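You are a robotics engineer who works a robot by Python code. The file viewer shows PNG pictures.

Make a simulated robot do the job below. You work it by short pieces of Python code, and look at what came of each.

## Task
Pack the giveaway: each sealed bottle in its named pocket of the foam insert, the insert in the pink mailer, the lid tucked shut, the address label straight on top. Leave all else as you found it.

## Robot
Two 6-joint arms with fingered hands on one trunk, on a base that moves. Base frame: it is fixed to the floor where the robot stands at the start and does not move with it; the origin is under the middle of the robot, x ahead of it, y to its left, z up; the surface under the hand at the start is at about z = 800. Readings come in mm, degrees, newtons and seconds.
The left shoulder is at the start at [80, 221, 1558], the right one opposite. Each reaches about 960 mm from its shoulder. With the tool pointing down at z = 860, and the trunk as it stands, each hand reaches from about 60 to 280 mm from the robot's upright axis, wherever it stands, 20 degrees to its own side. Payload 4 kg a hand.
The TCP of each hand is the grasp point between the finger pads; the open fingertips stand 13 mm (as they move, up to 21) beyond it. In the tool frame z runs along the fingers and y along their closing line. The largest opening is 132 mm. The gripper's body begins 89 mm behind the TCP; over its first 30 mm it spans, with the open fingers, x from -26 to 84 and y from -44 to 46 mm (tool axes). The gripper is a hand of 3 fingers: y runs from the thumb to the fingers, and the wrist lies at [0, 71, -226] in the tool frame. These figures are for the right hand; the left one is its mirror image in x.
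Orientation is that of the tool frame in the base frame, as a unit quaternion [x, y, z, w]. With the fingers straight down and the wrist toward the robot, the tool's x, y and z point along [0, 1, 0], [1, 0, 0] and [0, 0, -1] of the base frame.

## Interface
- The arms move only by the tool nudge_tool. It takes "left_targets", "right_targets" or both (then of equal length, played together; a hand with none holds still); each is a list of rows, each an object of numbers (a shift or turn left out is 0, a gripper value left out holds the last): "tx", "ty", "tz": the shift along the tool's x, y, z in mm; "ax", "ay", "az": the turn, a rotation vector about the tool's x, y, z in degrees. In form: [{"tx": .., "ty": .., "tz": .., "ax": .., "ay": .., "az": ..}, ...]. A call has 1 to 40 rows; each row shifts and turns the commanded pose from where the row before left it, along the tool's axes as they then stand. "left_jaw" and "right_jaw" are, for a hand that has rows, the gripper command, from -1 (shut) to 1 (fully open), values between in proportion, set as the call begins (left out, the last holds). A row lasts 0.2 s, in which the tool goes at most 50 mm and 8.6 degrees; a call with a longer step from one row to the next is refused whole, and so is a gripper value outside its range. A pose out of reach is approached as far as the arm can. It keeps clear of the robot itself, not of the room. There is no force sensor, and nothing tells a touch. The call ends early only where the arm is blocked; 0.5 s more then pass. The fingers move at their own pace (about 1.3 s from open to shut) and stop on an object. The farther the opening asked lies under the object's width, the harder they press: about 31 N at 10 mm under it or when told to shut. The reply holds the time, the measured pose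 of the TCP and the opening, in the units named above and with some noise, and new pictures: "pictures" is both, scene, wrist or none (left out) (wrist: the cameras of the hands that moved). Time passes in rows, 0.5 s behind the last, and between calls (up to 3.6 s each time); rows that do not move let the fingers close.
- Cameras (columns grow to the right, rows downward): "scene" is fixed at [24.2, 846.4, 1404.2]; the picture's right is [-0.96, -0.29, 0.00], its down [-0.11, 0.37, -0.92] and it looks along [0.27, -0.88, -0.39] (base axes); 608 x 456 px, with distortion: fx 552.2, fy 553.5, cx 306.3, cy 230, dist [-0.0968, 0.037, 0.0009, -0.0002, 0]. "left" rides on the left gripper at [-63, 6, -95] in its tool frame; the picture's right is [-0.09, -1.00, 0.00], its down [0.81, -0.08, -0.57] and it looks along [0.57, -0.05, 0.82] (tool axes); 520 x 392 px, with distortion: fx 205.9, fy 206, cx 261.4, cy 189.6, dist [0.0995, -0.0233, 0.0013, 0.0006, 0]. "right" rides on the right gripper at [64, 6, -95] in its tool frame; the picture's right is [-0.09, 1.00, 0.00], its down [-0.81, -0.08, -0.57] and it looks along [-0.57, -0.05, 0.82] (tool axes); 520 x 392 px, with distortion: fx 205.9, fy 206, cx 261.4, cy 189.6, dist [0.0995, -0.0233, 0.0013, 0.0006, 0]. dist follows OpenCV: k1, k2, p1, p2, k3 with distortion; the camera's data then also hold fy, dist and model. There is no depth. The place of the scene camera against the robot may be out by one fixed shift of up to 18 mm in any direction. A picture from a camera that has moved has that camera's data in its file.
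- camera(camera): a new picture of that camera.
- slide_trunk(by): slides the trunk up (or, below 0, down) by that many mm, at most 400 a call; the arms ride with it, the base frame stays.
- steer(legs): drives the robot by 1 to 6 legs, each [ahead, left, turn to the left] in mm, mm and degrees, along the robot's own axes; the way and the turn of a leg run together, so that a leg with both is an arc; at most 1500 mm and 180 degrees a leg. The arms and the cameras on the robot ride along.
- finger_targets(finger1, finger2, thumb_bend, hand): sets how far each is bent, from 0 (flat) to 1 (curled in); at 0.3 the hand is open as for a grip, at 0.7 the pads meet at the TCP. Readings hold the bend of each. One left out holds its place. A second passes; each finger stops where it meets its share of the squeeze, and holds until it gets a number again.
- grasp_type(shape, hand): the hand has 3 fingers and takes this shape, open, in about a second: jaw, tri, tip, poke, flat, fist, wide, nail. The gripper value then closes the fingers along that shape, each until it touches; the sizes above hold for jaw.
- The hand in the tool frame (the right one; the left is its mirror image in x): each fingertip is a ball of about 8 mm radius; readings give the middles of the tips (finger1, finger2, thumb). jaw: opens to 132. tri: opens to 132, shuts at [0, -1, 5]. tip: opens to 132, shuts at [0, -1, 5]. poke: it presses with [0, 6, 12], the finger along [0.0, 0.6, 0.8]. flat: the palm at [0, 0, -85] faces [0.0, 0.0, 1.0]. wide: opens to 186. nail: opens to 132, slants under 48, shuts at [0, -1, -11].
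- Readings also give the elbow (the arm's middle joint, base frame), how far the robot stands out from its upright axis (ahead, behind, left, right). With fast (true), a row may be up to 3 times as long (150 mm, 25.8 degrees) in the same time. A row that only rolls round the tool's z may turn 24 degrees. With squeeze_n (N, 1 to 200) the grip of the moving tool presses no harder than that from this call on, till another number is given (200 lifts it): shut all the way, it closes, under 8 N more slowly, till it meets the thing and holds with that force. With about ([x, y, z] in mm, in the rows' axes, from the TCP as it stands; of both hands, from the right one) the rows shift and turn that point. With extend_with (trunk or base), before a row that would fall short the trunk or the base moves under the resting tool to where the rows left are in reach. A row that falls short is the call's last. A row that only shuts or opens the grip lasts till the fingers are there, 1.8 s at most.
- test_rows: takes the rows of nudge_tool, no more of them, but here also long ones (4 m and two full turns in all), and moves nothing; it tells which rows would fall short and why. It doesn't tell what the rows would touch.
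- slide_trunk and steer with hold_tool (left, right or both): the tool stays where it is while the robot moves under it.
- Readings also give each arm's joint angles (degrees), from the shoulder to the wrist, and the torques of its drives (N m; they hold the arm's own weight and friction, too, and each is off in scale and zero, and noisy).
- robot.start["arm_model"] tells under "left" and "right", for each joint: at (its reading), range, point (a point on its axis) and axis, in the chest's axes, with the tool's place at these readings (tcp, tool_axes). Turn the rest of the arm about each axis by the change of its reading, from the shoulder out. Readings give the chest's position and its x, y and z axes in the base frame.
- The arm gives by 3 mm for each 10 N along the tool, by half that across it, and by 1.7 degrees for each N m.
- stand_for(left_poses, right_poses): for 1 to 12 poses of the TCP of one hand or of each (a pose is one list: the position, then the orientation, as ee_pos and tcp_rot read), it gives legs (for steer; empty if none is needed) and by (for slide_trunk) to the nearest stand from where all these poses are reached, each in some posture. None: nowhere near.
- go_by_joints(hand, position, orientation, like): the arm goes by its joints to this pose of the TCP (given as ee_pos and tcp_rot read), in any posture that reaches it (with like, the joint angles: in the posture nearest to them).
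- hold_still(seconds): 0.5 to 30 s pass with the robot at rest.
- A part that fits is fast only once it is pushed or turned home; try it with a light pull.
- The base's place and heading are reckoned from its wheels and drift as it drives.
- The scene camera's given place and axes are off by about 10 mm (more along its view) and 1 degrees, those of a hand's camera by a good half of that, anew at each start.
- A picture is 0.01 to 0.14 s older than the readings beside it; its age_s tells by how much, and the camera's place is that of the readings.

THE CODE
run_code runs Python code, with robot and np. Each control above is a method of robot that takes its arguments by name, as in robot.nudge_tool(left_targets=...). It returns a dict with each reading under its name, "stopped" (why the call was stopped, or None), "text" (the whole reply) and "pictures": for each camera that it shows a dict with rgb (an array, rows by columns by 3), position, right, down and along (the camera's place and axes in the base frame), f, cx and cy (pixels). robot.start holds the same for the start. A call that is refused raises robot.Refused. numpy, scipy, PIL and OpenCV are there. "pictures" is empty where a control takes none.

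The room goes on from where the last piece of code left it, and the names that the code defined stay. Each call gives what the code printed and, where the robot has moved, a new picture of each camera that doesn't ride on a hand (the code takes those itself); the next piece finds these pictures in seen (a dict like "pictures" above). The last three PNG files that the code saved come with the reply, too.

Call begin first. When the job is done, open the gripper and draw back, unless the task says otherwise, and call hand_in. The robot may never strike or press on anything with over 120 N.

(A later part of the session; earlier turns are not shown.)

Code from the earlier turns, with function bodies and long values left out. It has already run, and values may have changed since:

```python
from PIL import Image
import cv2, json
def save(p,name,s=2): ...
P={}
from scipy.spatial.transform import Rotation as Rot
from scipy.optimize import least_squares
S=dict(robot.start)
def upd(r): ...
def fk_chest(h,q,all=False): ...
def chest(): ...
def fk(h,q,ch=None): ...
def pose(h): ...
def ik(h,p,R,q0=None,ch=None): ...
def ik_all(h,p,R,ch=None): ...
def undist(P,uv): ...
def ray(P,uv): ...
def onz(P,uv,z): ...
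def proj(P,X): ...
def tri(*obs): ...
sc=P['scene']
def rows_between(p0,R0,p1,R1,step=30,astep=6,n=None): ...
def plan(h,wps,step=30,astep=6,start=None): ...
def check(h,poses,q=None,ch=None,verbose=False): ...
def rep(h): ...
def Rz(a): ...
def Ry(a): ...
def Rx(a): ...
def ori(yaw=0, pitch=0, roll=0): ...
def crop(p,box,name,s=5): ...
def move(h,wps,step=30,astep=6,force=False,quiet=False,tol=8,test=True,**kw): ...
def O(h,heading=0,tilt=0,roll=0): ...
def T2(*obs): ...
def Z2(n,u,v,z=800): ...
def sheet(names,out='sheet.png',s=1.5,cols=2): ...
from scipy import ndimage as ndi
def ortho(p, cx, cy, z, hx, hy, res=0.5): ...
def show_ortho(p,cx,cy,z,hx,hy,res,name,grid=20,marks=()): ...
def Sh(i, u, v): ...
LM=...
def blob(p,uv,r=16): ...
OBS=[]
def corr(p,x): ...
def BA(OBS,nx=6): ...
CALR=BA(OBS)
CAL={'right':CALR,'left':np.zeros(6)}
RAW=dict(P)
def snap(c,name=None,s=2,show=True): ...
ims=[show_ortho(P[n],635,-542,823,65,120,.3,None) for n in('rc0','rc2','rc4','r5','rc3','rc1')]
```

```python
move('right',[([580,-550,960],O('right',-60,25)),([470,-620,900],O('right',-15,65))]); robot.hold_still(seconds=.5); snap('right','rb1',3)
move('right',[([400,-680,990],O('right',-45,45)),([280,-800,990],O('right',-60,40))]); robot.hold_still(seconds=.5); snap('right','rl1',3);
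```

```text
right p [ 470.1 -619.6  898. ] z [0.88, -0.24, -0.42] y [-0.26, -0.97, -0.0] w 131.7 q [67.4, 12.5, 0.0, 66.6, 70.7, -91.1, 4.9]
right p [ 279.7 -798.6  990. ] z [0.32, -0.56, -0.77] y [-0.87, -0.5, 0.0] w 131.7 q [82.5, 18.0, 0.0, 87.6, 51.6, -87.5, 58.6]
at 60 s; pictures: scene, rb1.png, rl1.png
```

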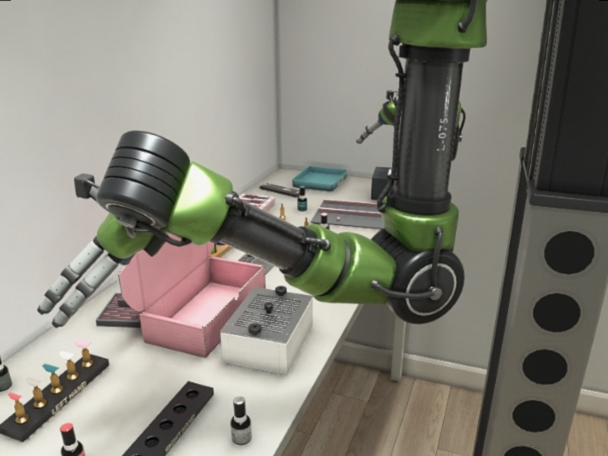

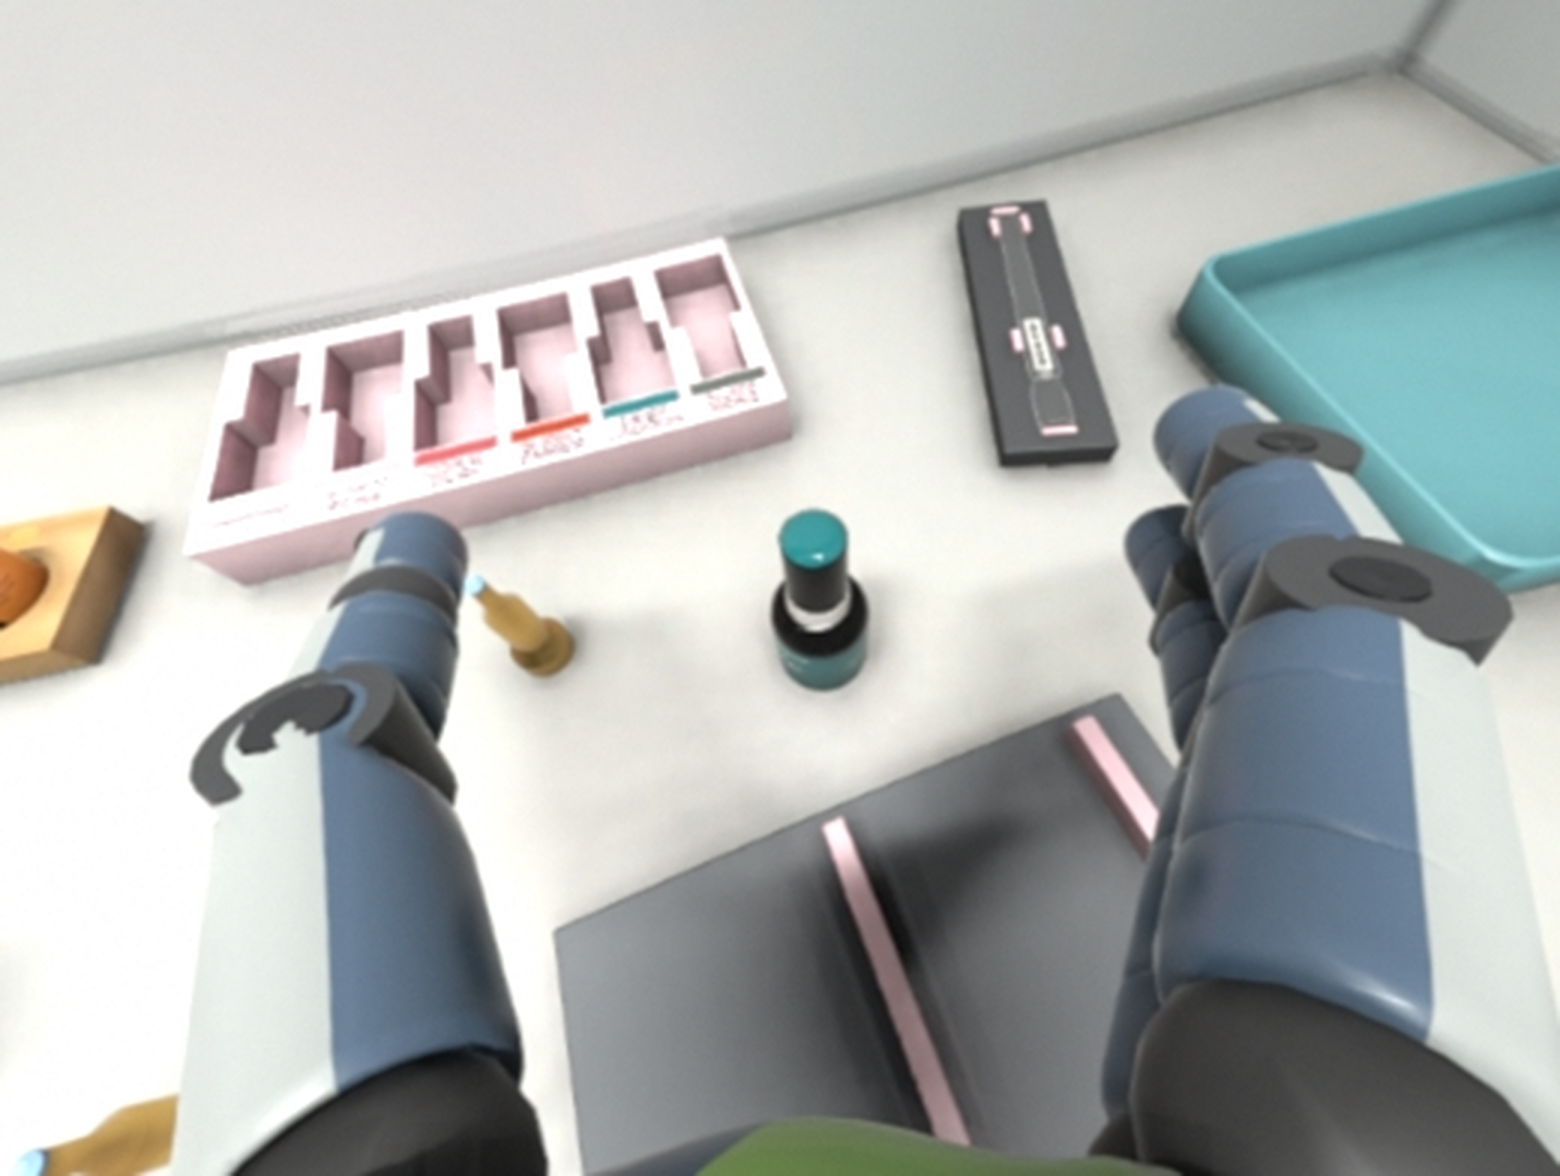

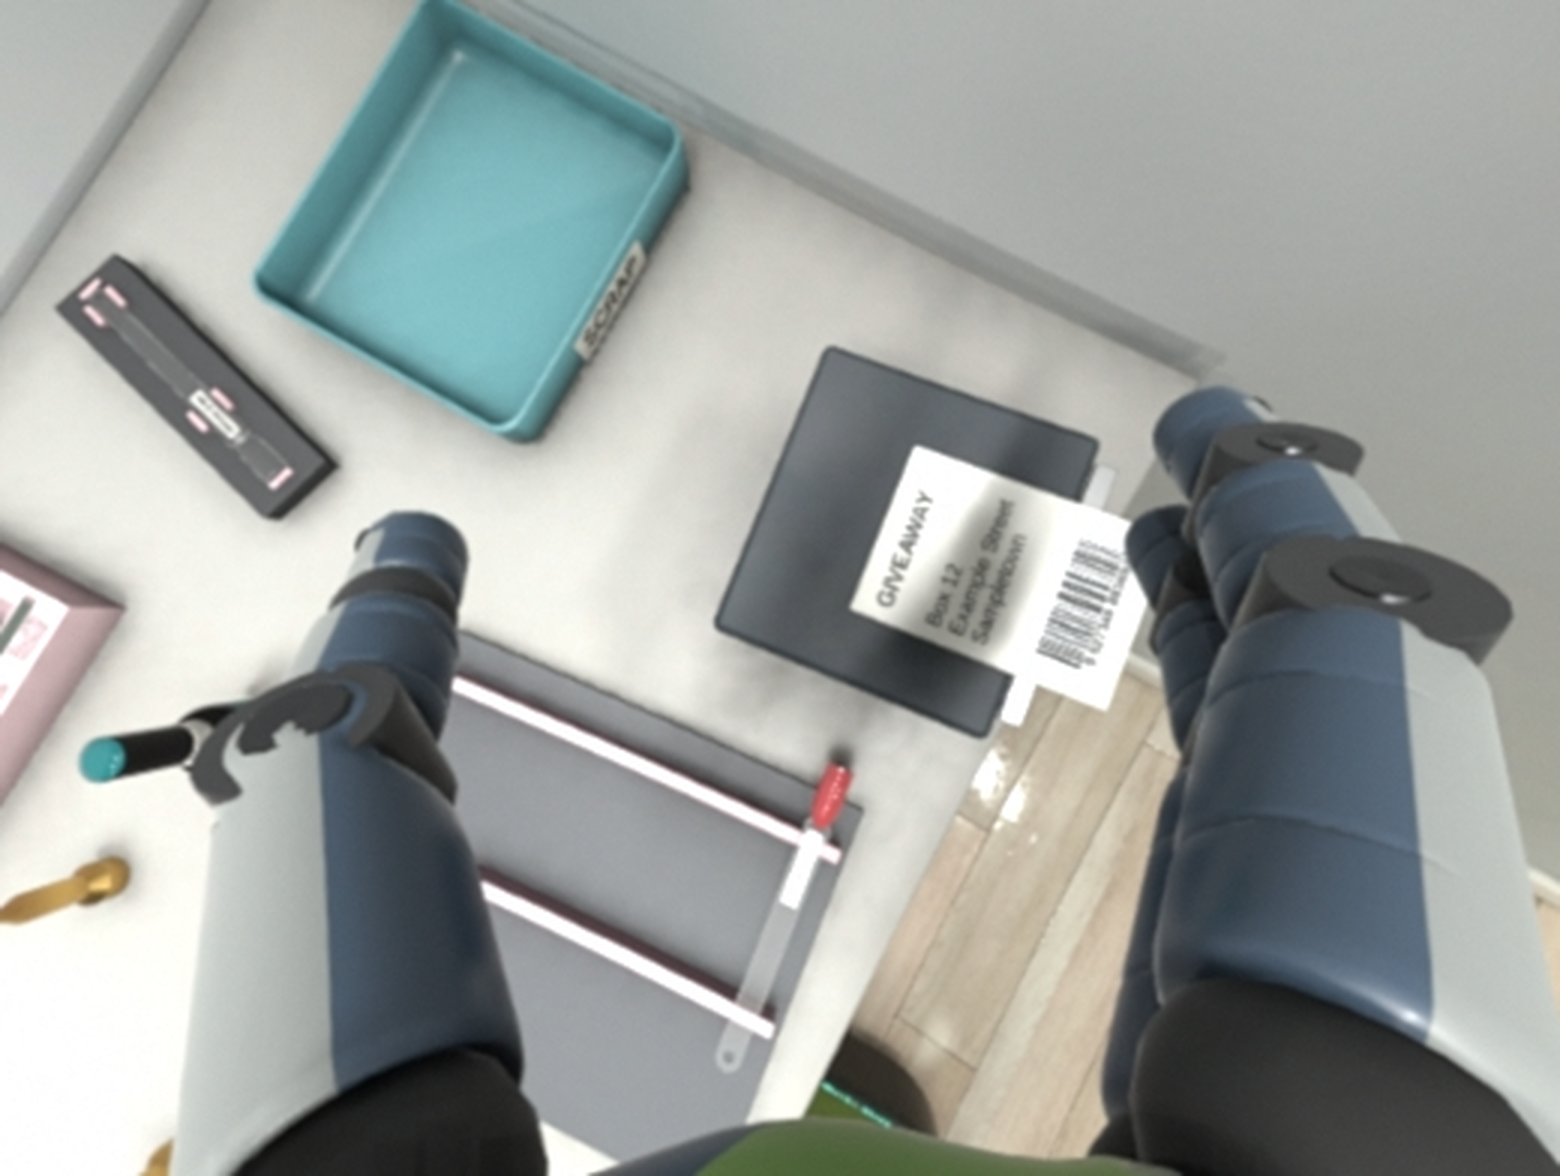

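```python
move('right',[([420,-550,1000],O('right',-20,45)),([420,-200,1010],O('right',10,52))]); robot.hold_still(seconds=.5); snap('right','rm1',3)
move('right',[([450,-10,985],O('right',5,55))]); robot.hold_still(seconds=.5); snap('right','rm2',3);
```

```text
NOT MOVED right hand would fall short: row 20, 21, 22 (row 20: the arm would meet the robot's body; short by 30.0 mm and 3.0 degrees; the last pose is in reach with the trunk moved by -100.0 mm; with extend_with the robot looks for a place from which the rows are in reach)
right fingertips at the last pose, as now bent (base frame): [[443.0, -271.0, 1017.0], [429.0, -274.0, 998.0], [410.0, -126.0, 1008.0]]
Traceback (most recent call last):
  File "code19", line 2, in <module>
    move('right',[([420,-550,1000],O('right',-20,45)),([420,-200,1010],O('right',10,52))]); robot.hold_still(seconds=.5); snap('right','rm1',3)
    ~~~~^^^^^^^^^^^^^^^^^^^^^^^^^^^^^^^^^^^^^^^^^^^^^^^^^^^^^^^^^^^^^^^^^^^^^^^^^^^^^^^^^^
  File "code7", line 11, in move
    print('NOT MOVED',t['text']); raise RuntimeError('test')
                                  ^^^^^^^^^^^^^^^^^^^^^^^^^^
RuntimeError: test
at 60 s; pictures: scene
```

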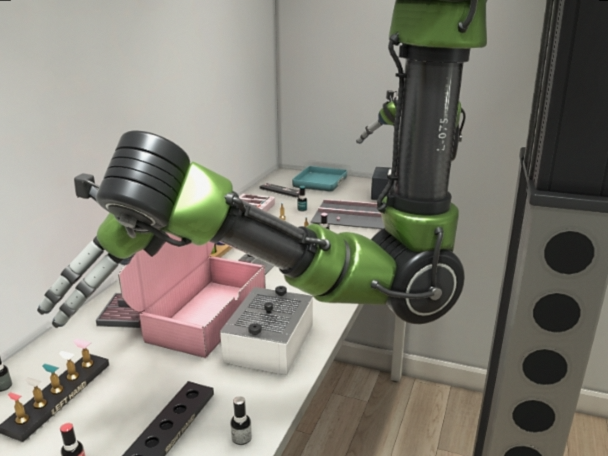

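```python
move('right',[([450,-550,1000],O('right',-20,45)),([490,-300,1020],O('right',-5,50))]); robot.hold_still(seconds=.5); snap('right','rm1',3)
for wp in ([480,-130,1000],O('right',0,50)),([470,-20,980],O('right',5,50)),([470,-20,980],O('right',-15,45)):
    rows,ps=plan('right',[wp]); print(check('right',ps), robot.test_rows(right_targets=rows)['text'])
```

```text
right p [ 489.  -299.6 1020.9] z [0.76, -0.07, -0.64] y [-0.09, -1.0, 0.0] w 131.7 q [30.0, -16.2, 0.0, 126.6, 56.3, -85.6, 54.6]
(np.float64(5.1604693904807395e-12), np.float64(6.360413713674432), array([ -4.6, -22.6,   0. , 127.4,  42.9, -60.8,  69.3])) every row is in reach
right fingertips at the last pose, as now bent (base frame): [[492.0, -205.0, 1006.0], [476.0, -205.0, 987.0], [483.0, -56.0, 997.0]]
(np.float64(3.6298996472656122e-12), np.float64(6.211083488355408), array([-26.6, -19.3,   0. , 121.7,  30.5, -48.9,  83.8])) every row is in reach
right fingertips at the last pose, as now bent (base frame): [[488.0, -93.0, 986.0], [473.0, -95.0, 967.0], [467.0, 54.0, 977.0]]
(np.float64(7.378547073127131e-13), np.float64(9.725964111150418), array([-38. , -14.8,   0. , 120.7,  -3.4, -48.8, 126.7])) every row is in reach
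right fingertips at the last pose, as now bent (base frame): [[462.0, -95.0, 985.0], [446.0, -91.0, 968.0], [492.0, 51.0, 977.0]]
at 66 s; pictures: scene, rm1.png
```

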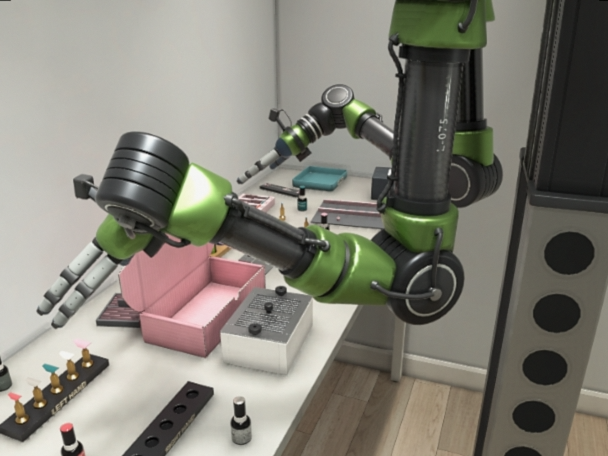

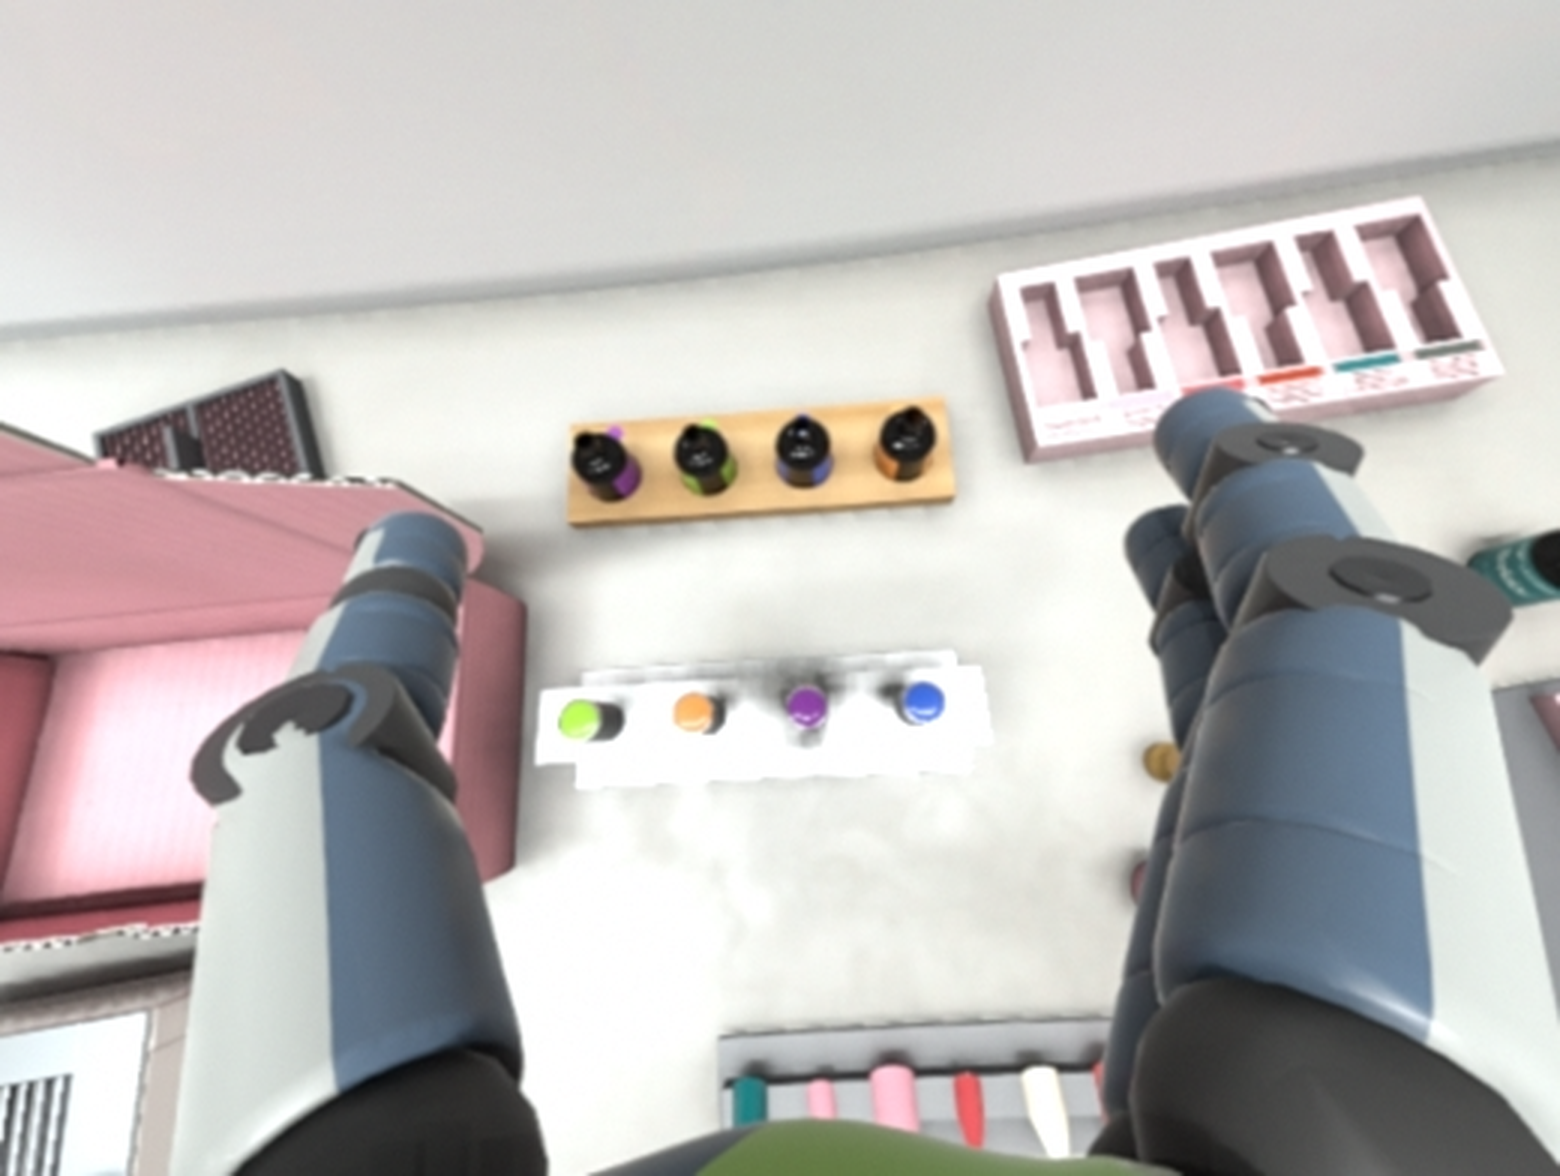

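```python
move('right',[([465,-200,1005],O('right',-8,50)),([465,-100,990],O('right',0,52))]); robot.hold_still(seconds=.5); snap('right','rm2',3)
move('right',[([470,-10,965],O('right',0,42))]); robot.hold_still(seconds=.5); snap('right','rm3',3)
move('right',[([465,0,965],O('right',0,75))]); robot.hold_still(seconds=.5); snap('right','rm4',3);
```

```text
NOT MOVED right hand would fall short: row 3 (row 3: the arm would meet the robot's body; short by 20.0 mm and 1.0 degrees; another posture of the arm reaches the last pose; with extend_with the robot looks for a place from which the rows are in reach)
right fingertips at the last pose, as now bent (base frame): [[476.0, -175.0, 996.0], [462.0, -175.0, 977.0], [468.0, -26.0, 987.0]]
Traceback (most recent call last):
  File "code21", line 2, in <module>
    move('right',[([465,-200,1005],O('right',-8,50)),([465,-100,990],O('right',0,52))]); robot.hold_still(seconds=.5); snap('right','rm2',3)
    ~~~~^^^^^^^^^^^^^^^^^^^^^^^^^^^^^^^^^^^^^^^^^^^^^^^^^^^^^^^^^^^^^^^^^^^^^^^^^^^^^^^
  File "code7", line 11, in move
    print('NOT MOVED',t['text']); raise RuntimeError('test')
                                  ^^^^^^^^^^^^^^^^^^^^^^^^^^
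RuntimeError: test
at 66 s; pictures: scene
```

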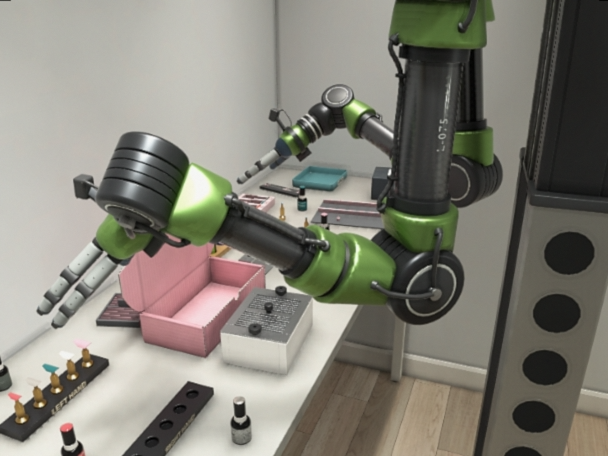

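```python
move('right',[([480,-200,1005],O('right',0,44)),([478,-100,990],O('right',0,46))]); robot.hold_still(seconds=.5); snap('right','rm2',3)
move('right',[([475,-10,955],O('right',0,40))]); robot.hold_still(seconds=.5); snap('right','rm3',3)
```

```text
right p [478.7 -99.7 990.2] z [0.72, -0.0, -0.7] y [-0.0, -1.0, -0.0] w 131.7 q [-11.9, -21.0, 0.0, 127.0, 36.5, -60.1, 79.5]
right p [472.8 -12.8 954.4] z [0.64, 0.0, -0.77] y [0.0, -1.0, -0.0] w 131.7 q [-29.0, -14.8, 0.0, 118.9, 23.5, -54.7, 98.9]
at 71 s; pictures: scene, rm2.png, rm3.png
```

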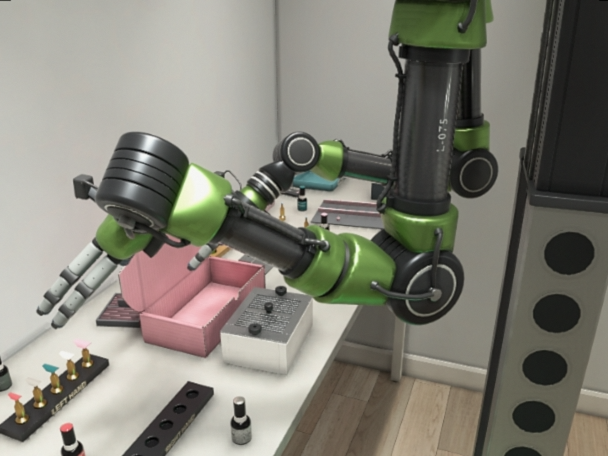

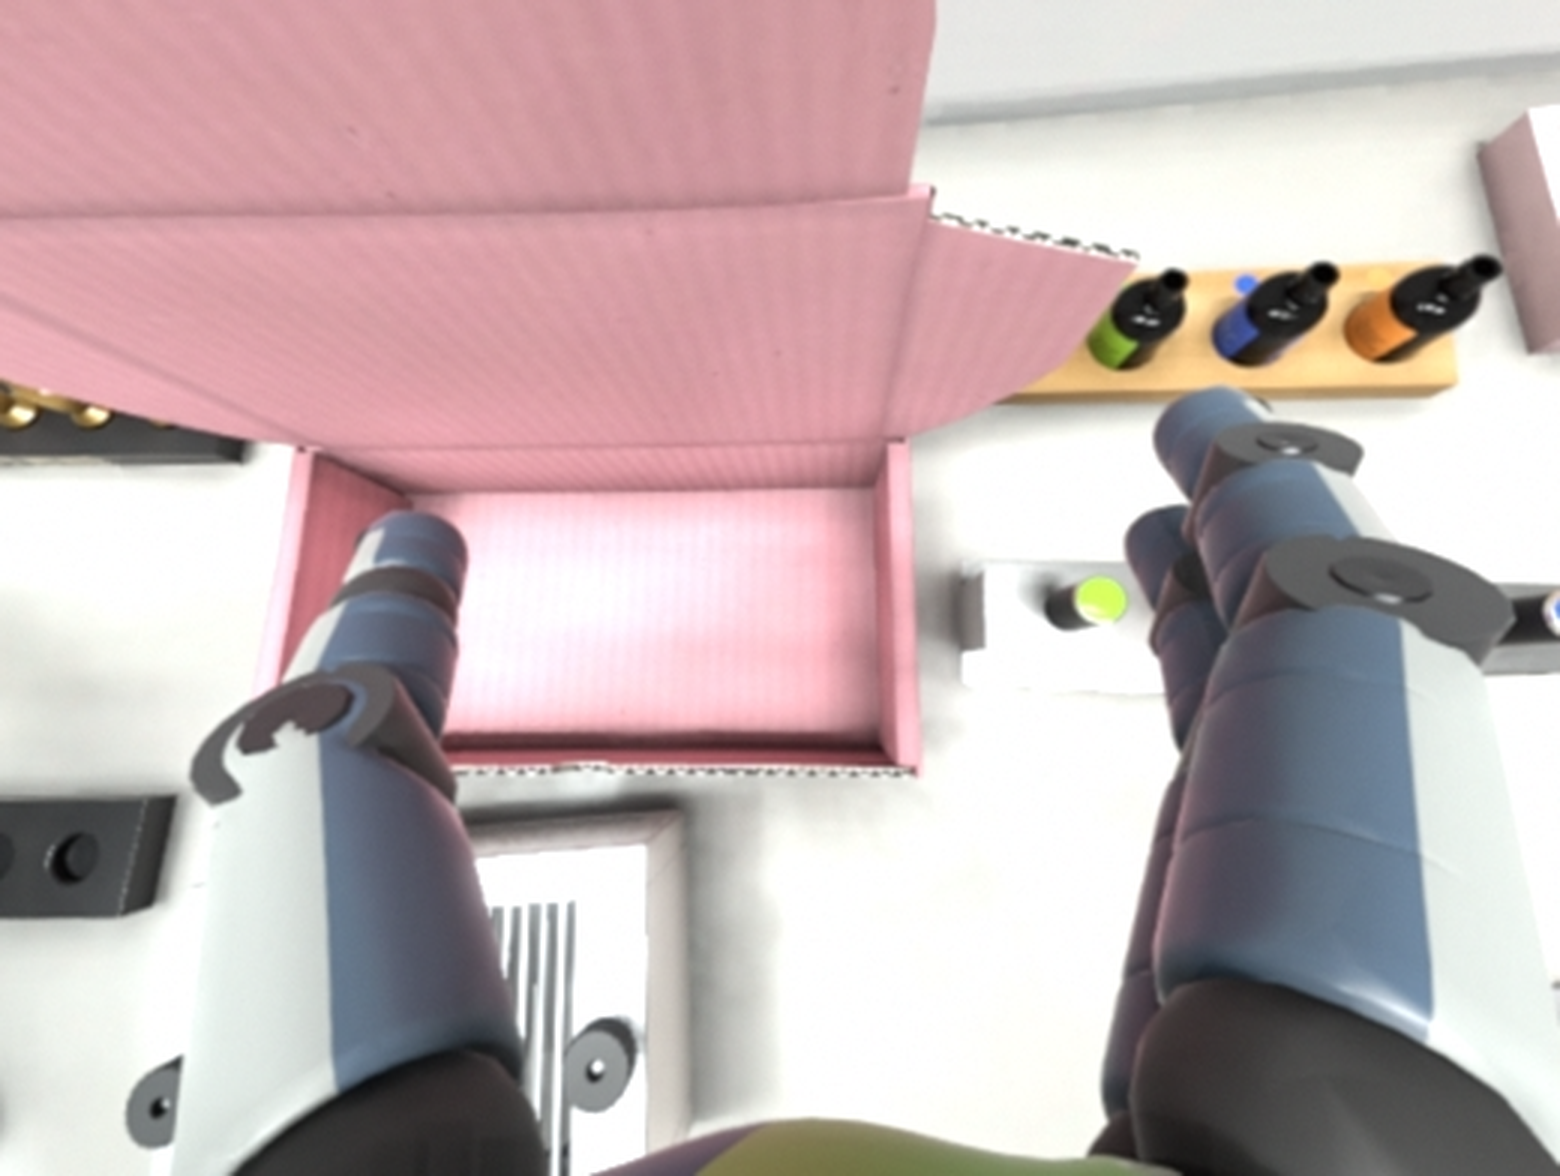

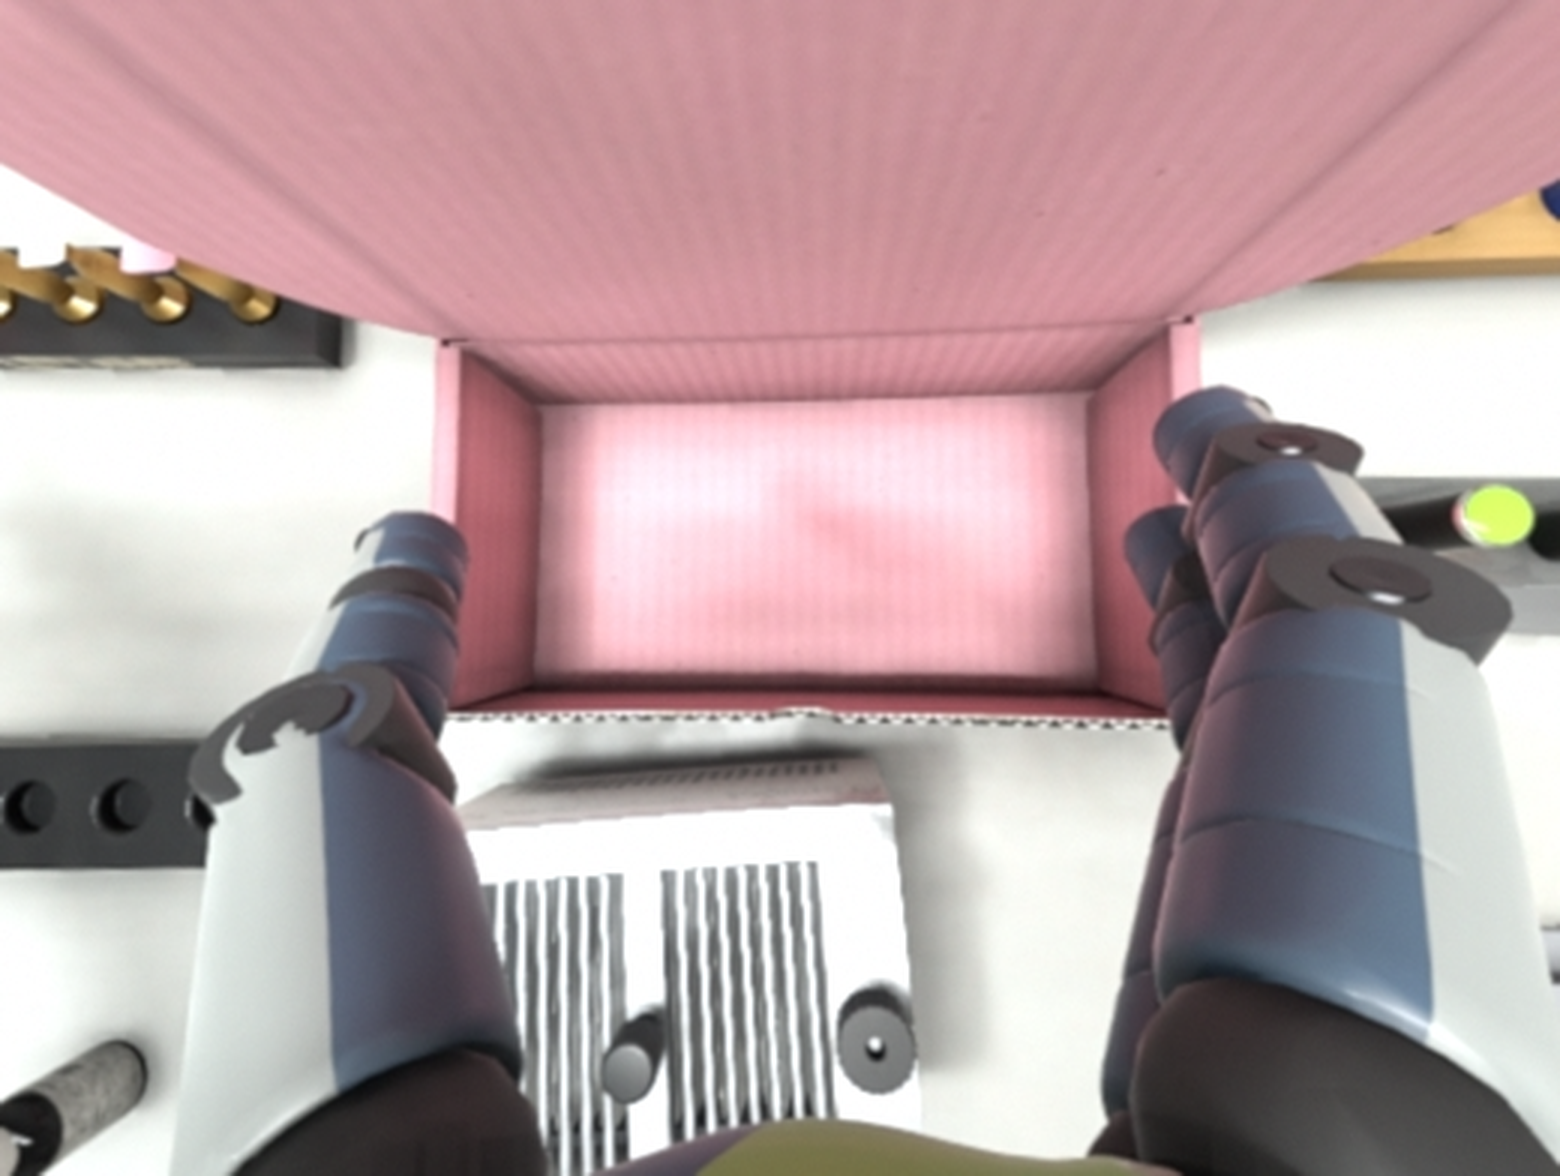

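```python
def TS(s,*obs): return tri(*[(P[n],((u+.5)/s-.5,(v+.5)/s-.5)) for n,u,v in obs])
def ZS(s,n,u,v,z): return onz(P[n],((u+.5)/s-.5,(v+.5)/s-.5),z)
print('rim back-left inner',TS(3,('rm2',313,452),('rm3',461,347)))
print('rim back-right inner',TS(3,('rm2',888,443),('rm3',1169,324)))
print('floor back-right',TS(3,('rm2',874,488),('rm3',1090,390)))
print('floor back-left',TS(3,('rm2',412,493),('rm3',541,404),('rm1',52,655)))
print('floor front-right',TS(3,('rm2',884,747),('rm3',1099,690)))
print('floor',[ZS(3,'rm3',u,v,803) for u,v in[(541,404),(1090,390),(1099,690),(533,686)]])
print('rim',[ZS(3,'rm2',u,v,862) for u,v in[(922,776),(897,767),(905,440),(297,447)]])
print('crease R',TS(3,('rm2',932,188),('rm1',112,461)))
print('flap R tip',TS(3,('rm2',1138,260),('rm1',395,484)))
print('green cap',TS(3,('rm2',1101,599),('rm3',1495,515),('rm1',579,720)))
print('blue cap',tri((P['rm1'],(924/3,701/3)),(P['r2'],(470/2,527/2))))
print('knob',TS(3,('rm2',596,1070),('rm3',876,1047)))
print('dust corner',TS(3,('rm2',645,845),('rm3',891,804),('rm1',150,1013)))
print('label',[TS(1,('rl1',u/3,v/3),('r4',a/2,b/2)) for u,v,a,b in[(850,608,731,462),(716,626,637,426)]])
# bottle profile
c=tri((P['rb1'],(813/3,537/3)),(P['rc2'],Sh(2,578,735)[1]),(P['rc3'],Sh(3,1321,921)[1])); print(c)
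def draw_circles(p,cs,box,name,s=8):
    x0,y0,x1,y1=box
    im=np.array(Image.fromarray(p['rgb']).crop(box).resize(((x1-x0)*s,(y1-y0)*s),Image.BICUBIC))
    for (x,y,z,r) in cs:
        a=np.linspace(0,2*np.pi,40); uv=(proj(p,np.c_[x+r*np.cos(a),y+r*np.sin(a),np.full(40,z)])-[x0,y0]+.5)*s
        cv2.polylines(im,[uv.astype(np.int32)],True,(255,0,0),1)
    if name: Image.fromarray(im).save(name)
    return im
x,y=c[0][:2]
a=draw_circles(P['rb1'],[(x,y,800,14),(x,y,834,14),(x,y,869,7.5)],(230,150,320,240),None)
b=draw_circles(P['rc2'],[(x,y,800,14),(x,y,834,14),(x,y,869,7.5)],(320,60,410,150),None)
Image.fromarray(np.hstack([a,b])).save('c1.png')
crop(sc,(215,385,265,450),'c2.png',12)
```

```text
rim back-left inner (array([555.9,  96.4, 870.4]), [0.4, 0.4])
rim back-right inner (array([ 544.9, -134.8,  863.4]), [0.1, 0.1])
floor back-right (array([ 543.8, -132.9,  810.6]), [0.3, 0.3])
floor back-left (array([560.2,  99.5, 806.7]), [0.8, 0.6, 0.5])
floor front-right (array([ 421.9, -127.4,  801.9]), [0.8, 0.8])
floor [array([561.3, 100.5, 803. ]), array([ 546.8, -136.3,  803. ]), array([ 422.8, -127. ,  803. ]), array([437.3, 107.5, 803. ])]
rim [array([ 416.1, -135.3,  862. ]), array([ 419.6, -126.7,  862. ]), array([ 546.2, -141.8,  862. ]), array([562.9, 110.6, 862. ])]
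crease R (array([ 548.3, -131.6,  989. ]), [0.2, 0.2])
flap R tip (array([ 545.1, -183.1,  962.5]), [0.3, 0.3])
green cap (array([ 474.9, -200.8,  878.2]), [0.5, 0.4, 0.3])
blue cap (array([ 460.7, -339.4,  878.6]), [1.2, 1.2])
knob (array([341.3, -24.1, 882.5]), [0.8, 0.8])
dust corner (array([398.2, -34.8, 865.6]), [1.0, 0.7, 0.6])
label [(array([ 259.3, -798.9,  872. ]), [0.1, 0.1]), (array([ 307.5, -766.8,  830.1]), [0.6, 0.6])]
(array([ 485.9, -629. ,  867.2]), [0.1, 0.5, 0.4])
at 71 s; pictures: c1.png, c2.png
```

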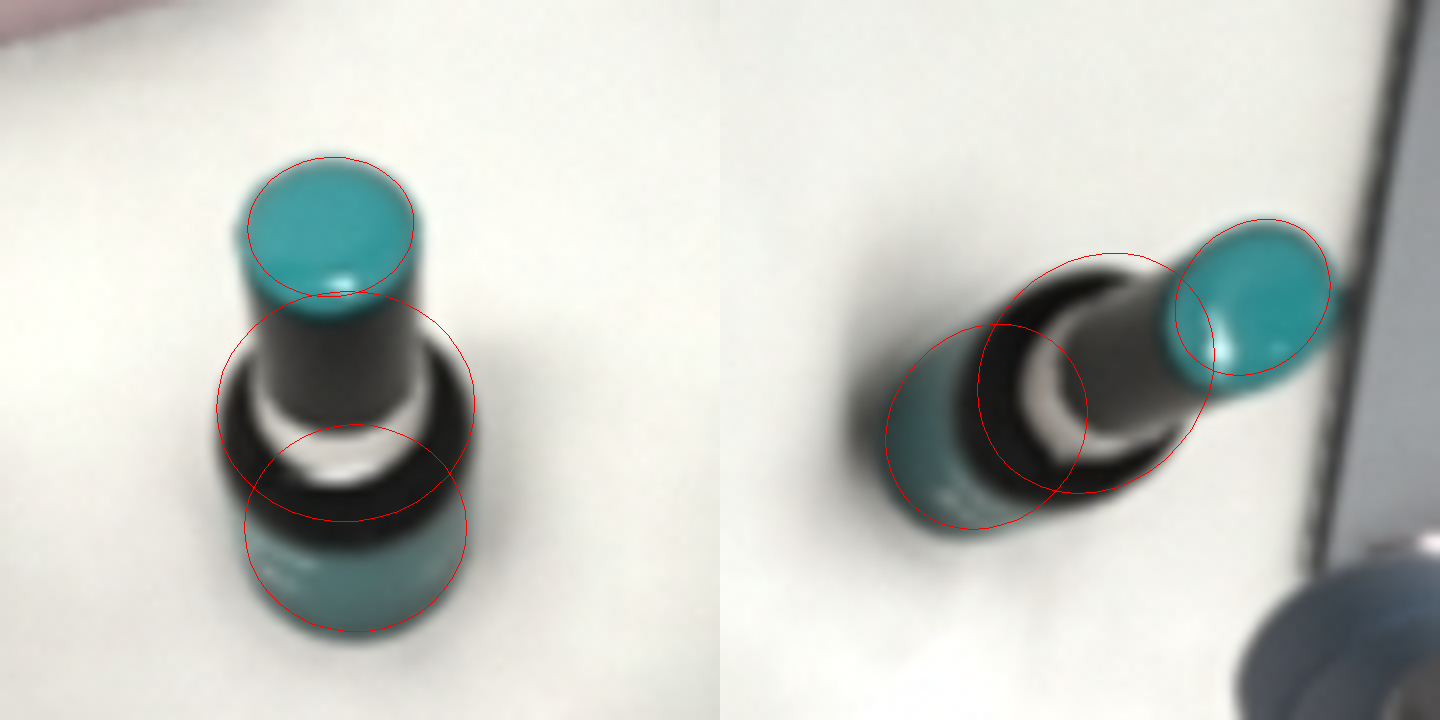

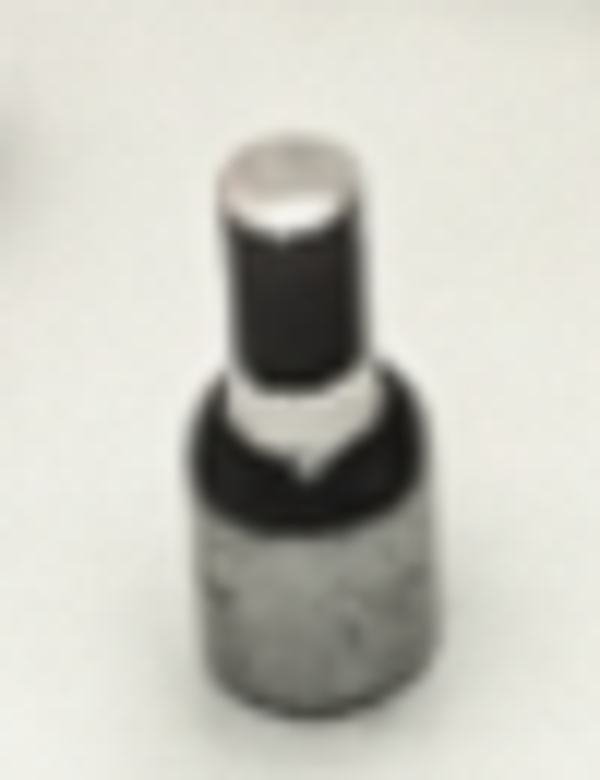

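```python
move('right',[([478,-100,990],O('right',0,46)),([480,-200,1005],O('right',0,44)),([500,-330,1020],O('right',0,45))])
def grip(h,v,sq=None,n=1):
    kw={h+'_jaw':float(v)}
    if sq: kw['squeeze_n']=sq
    r=upd(robot.nudge_tool(**{h+'_targets':[{}]*n},**kw)); return S[h+'_grip_width']
for sh in('jaw','tri','tip','nail'):
    upd(robot.grasp_type(shape=sh,hand='left'))
    for v in(1,.6,0,-.3,-.56,-.8):
        grip('left',v); print(sh,v,S['left_grip_width'],S['left_fingertips'],S['left_bend'])
        if v==-.56: snap('left','g'+sh,show=False); snap('scene','s'+sh,show=False)
upd(robot.grasp_type(shape='jaw',hand='left'))
sheet(['gjaw','gtri','gtip','gnail'])
Image.fromarray(np.hstack([cv2.resize(P['s'+s]['rgb'][160:350,10:190],None,fx=2.4,fy=2.4,interpolation=cv2.INTER_CUBIC) for s in('jaw','tri','tip','nail')])).save('c1.png')
```

```text
right p [ 500.5 -328.8 1019.8] z [0.71, 0.0, -0.71] y [0.0, -1.0, -0.0] w 131.7 q [34.6, -7.6, 0.0, 121.5, 57.9, -98.4, 55.7]
jaw 1 131.9 [[-12.2, 73.5, 5.2], [11.4, 74.3, 4.7], [0.3, -74.5, 4.2]] [0.3, 0.3, 0.3]
jaw 0.6 104.1 [[-12.0, 59.7, 5.9], [12.0, 61.1, 5.2], [-0.4, -61.2, 3.7]] [0.39, 0.39, 0.38]
jaw 0 65.0 [[-12.1, 40.5, 4.7], [11.7, 40.0, 4.8], [-0.6, -42.2, 4.3]] [0.5, 0.5, 0.5]
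jaw -0.3 44.0 [[-11.9, 31.3, 6.7], [12.0, 31.0, 5.8], [0.1, -30.4, 4.7]] [0.56, 0.56, 0.56]
jaw -0.56 28.9 [[-12.0, 21.4, 5.0], [12.5, 22.3, 4.4], [0.0, -23.0, 4.4]] [0.62, 0.62, 0.61]
jaw -0.8 11.9 [[-12.1, 14.0, 5.2], [12.0, 14.3, 4.7], [0.1, -13.7, 4.3]] [0.66, 0.66, 0.66]
tri 1 131.3 [[-11.9, 74.0, 5.1], [12.8, 74.4, 5.2], [0.3, -76.0, 4.3]] [0.29, 0.29, 0.3]
tri 0.6 103.3 [[-12.2, 59.4, 5.2], [12.2, 58.3, 5.2], [-0.5, -60.4, 5.2]] [0.39, 0.39, 0.39]
tri 0 57.9 [[-11.6, 38.7, 4.7], [12.2, 38.2, 4.8], [0.0, -36.9, 2.8]] [0.52, 0.52, 0.52]
tri -0.3 44.6 [[-13.1, 31.0, 5.3], [12.1, 30.7, 4.7], [0.1, -30.4, 3.6]] [0.56, 0.56, 0.57]
tri -0.56 28.0 [[-11.7, 21.8, 4.2], [12.2, 22.1, 5.2], [-0.2, -23.2, 4.3]] [0.62, 0.62, 0.61]
tri -0.8 12.7 [[-11.7, 13.7, 4.8], [12.3, 14.0, 4.6], [-0.2, -14.6, 3.9]] [0.66, 0.66, 0.66]
tip 1 130.4 [[-12.1, 73.2, 4.4], [12.1, 73.3, 5.0], [-0.1, -75.6, 4.4]] [0.3, 0.3, 0.3]
tip 0.6 103.8 [[-12.5, 59.3, 6.2], [12.2, 58.9, 6.3], [0.7, -59.0, 4.2]] [0.39, 0.39, 0.39]
tip 0 65.0 [[-11.9, 41.4, 5.2], [11.8, 40.9, 4.8], [0.4, -41.1, 4.0]] [0.5, 0.5, 0.51]
tip -0.3 46.1 [[-12.9, 29.5, 5.1], [11.9, 30.3, 5.1], [-0.2, -31.9, 3.8]] [0.57, 0.57, 0.56]
tip -0.56 27.5 [[-12.1, 21.9, 4.1], [12.5, 21.7, 4.8], [-0.1, -22.3, 3.9]] [0.62, 0.62, 0.62]
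tip -0.8 14.1 [[-12.7, 14.3, 4.6], [11.6, 14.1, 4.5], [0.2, -15.9, 3.9]] [0.66, 0.66, 0.65]
nail 1 131.3 [[-11.8, 74.4, 5.0], [12.9, 74.0, 5.8], [-0.4, -75.3, 4.3]] [0.3, 0.3, 0.31]
nail 0.6 105.8 [[-12.2, 59.9, 6.2], [12.8, 59.5, 6.0], [-0.3, -60.3, 5.0]] [0.38, 0.38, 0.38]
nail 0 66.5 [[-11.8, 40.2, 1.8], [12.3, 41.4, 2.5], [-0.2, -42.6, 0.2]] [0.51, 0.51, 0.48]
nail -0.3 45.5 [[-11.7, 30.9, -10.8], [12.1, 30.7, -11.7], [-0.4, -32.2, -12.2]] [0.6, 0.6, 0.48]
nail -0.56 28.8 [[-12.5, 21.6, -11.7], [11.1, 21.7, -11.7], [-0.3, -23.0, -11.9]] [0.66, 0.66, 0.48]
nail -0.8 13.3 [[-11.8, 14.1, -10.4], [12.2, 14.6, -11.2], [0.7, -14.4, -13.4]] [0.72, 0.72, 0.53]
at 106 s; pictures: scene, sheet.png, c1.png
```

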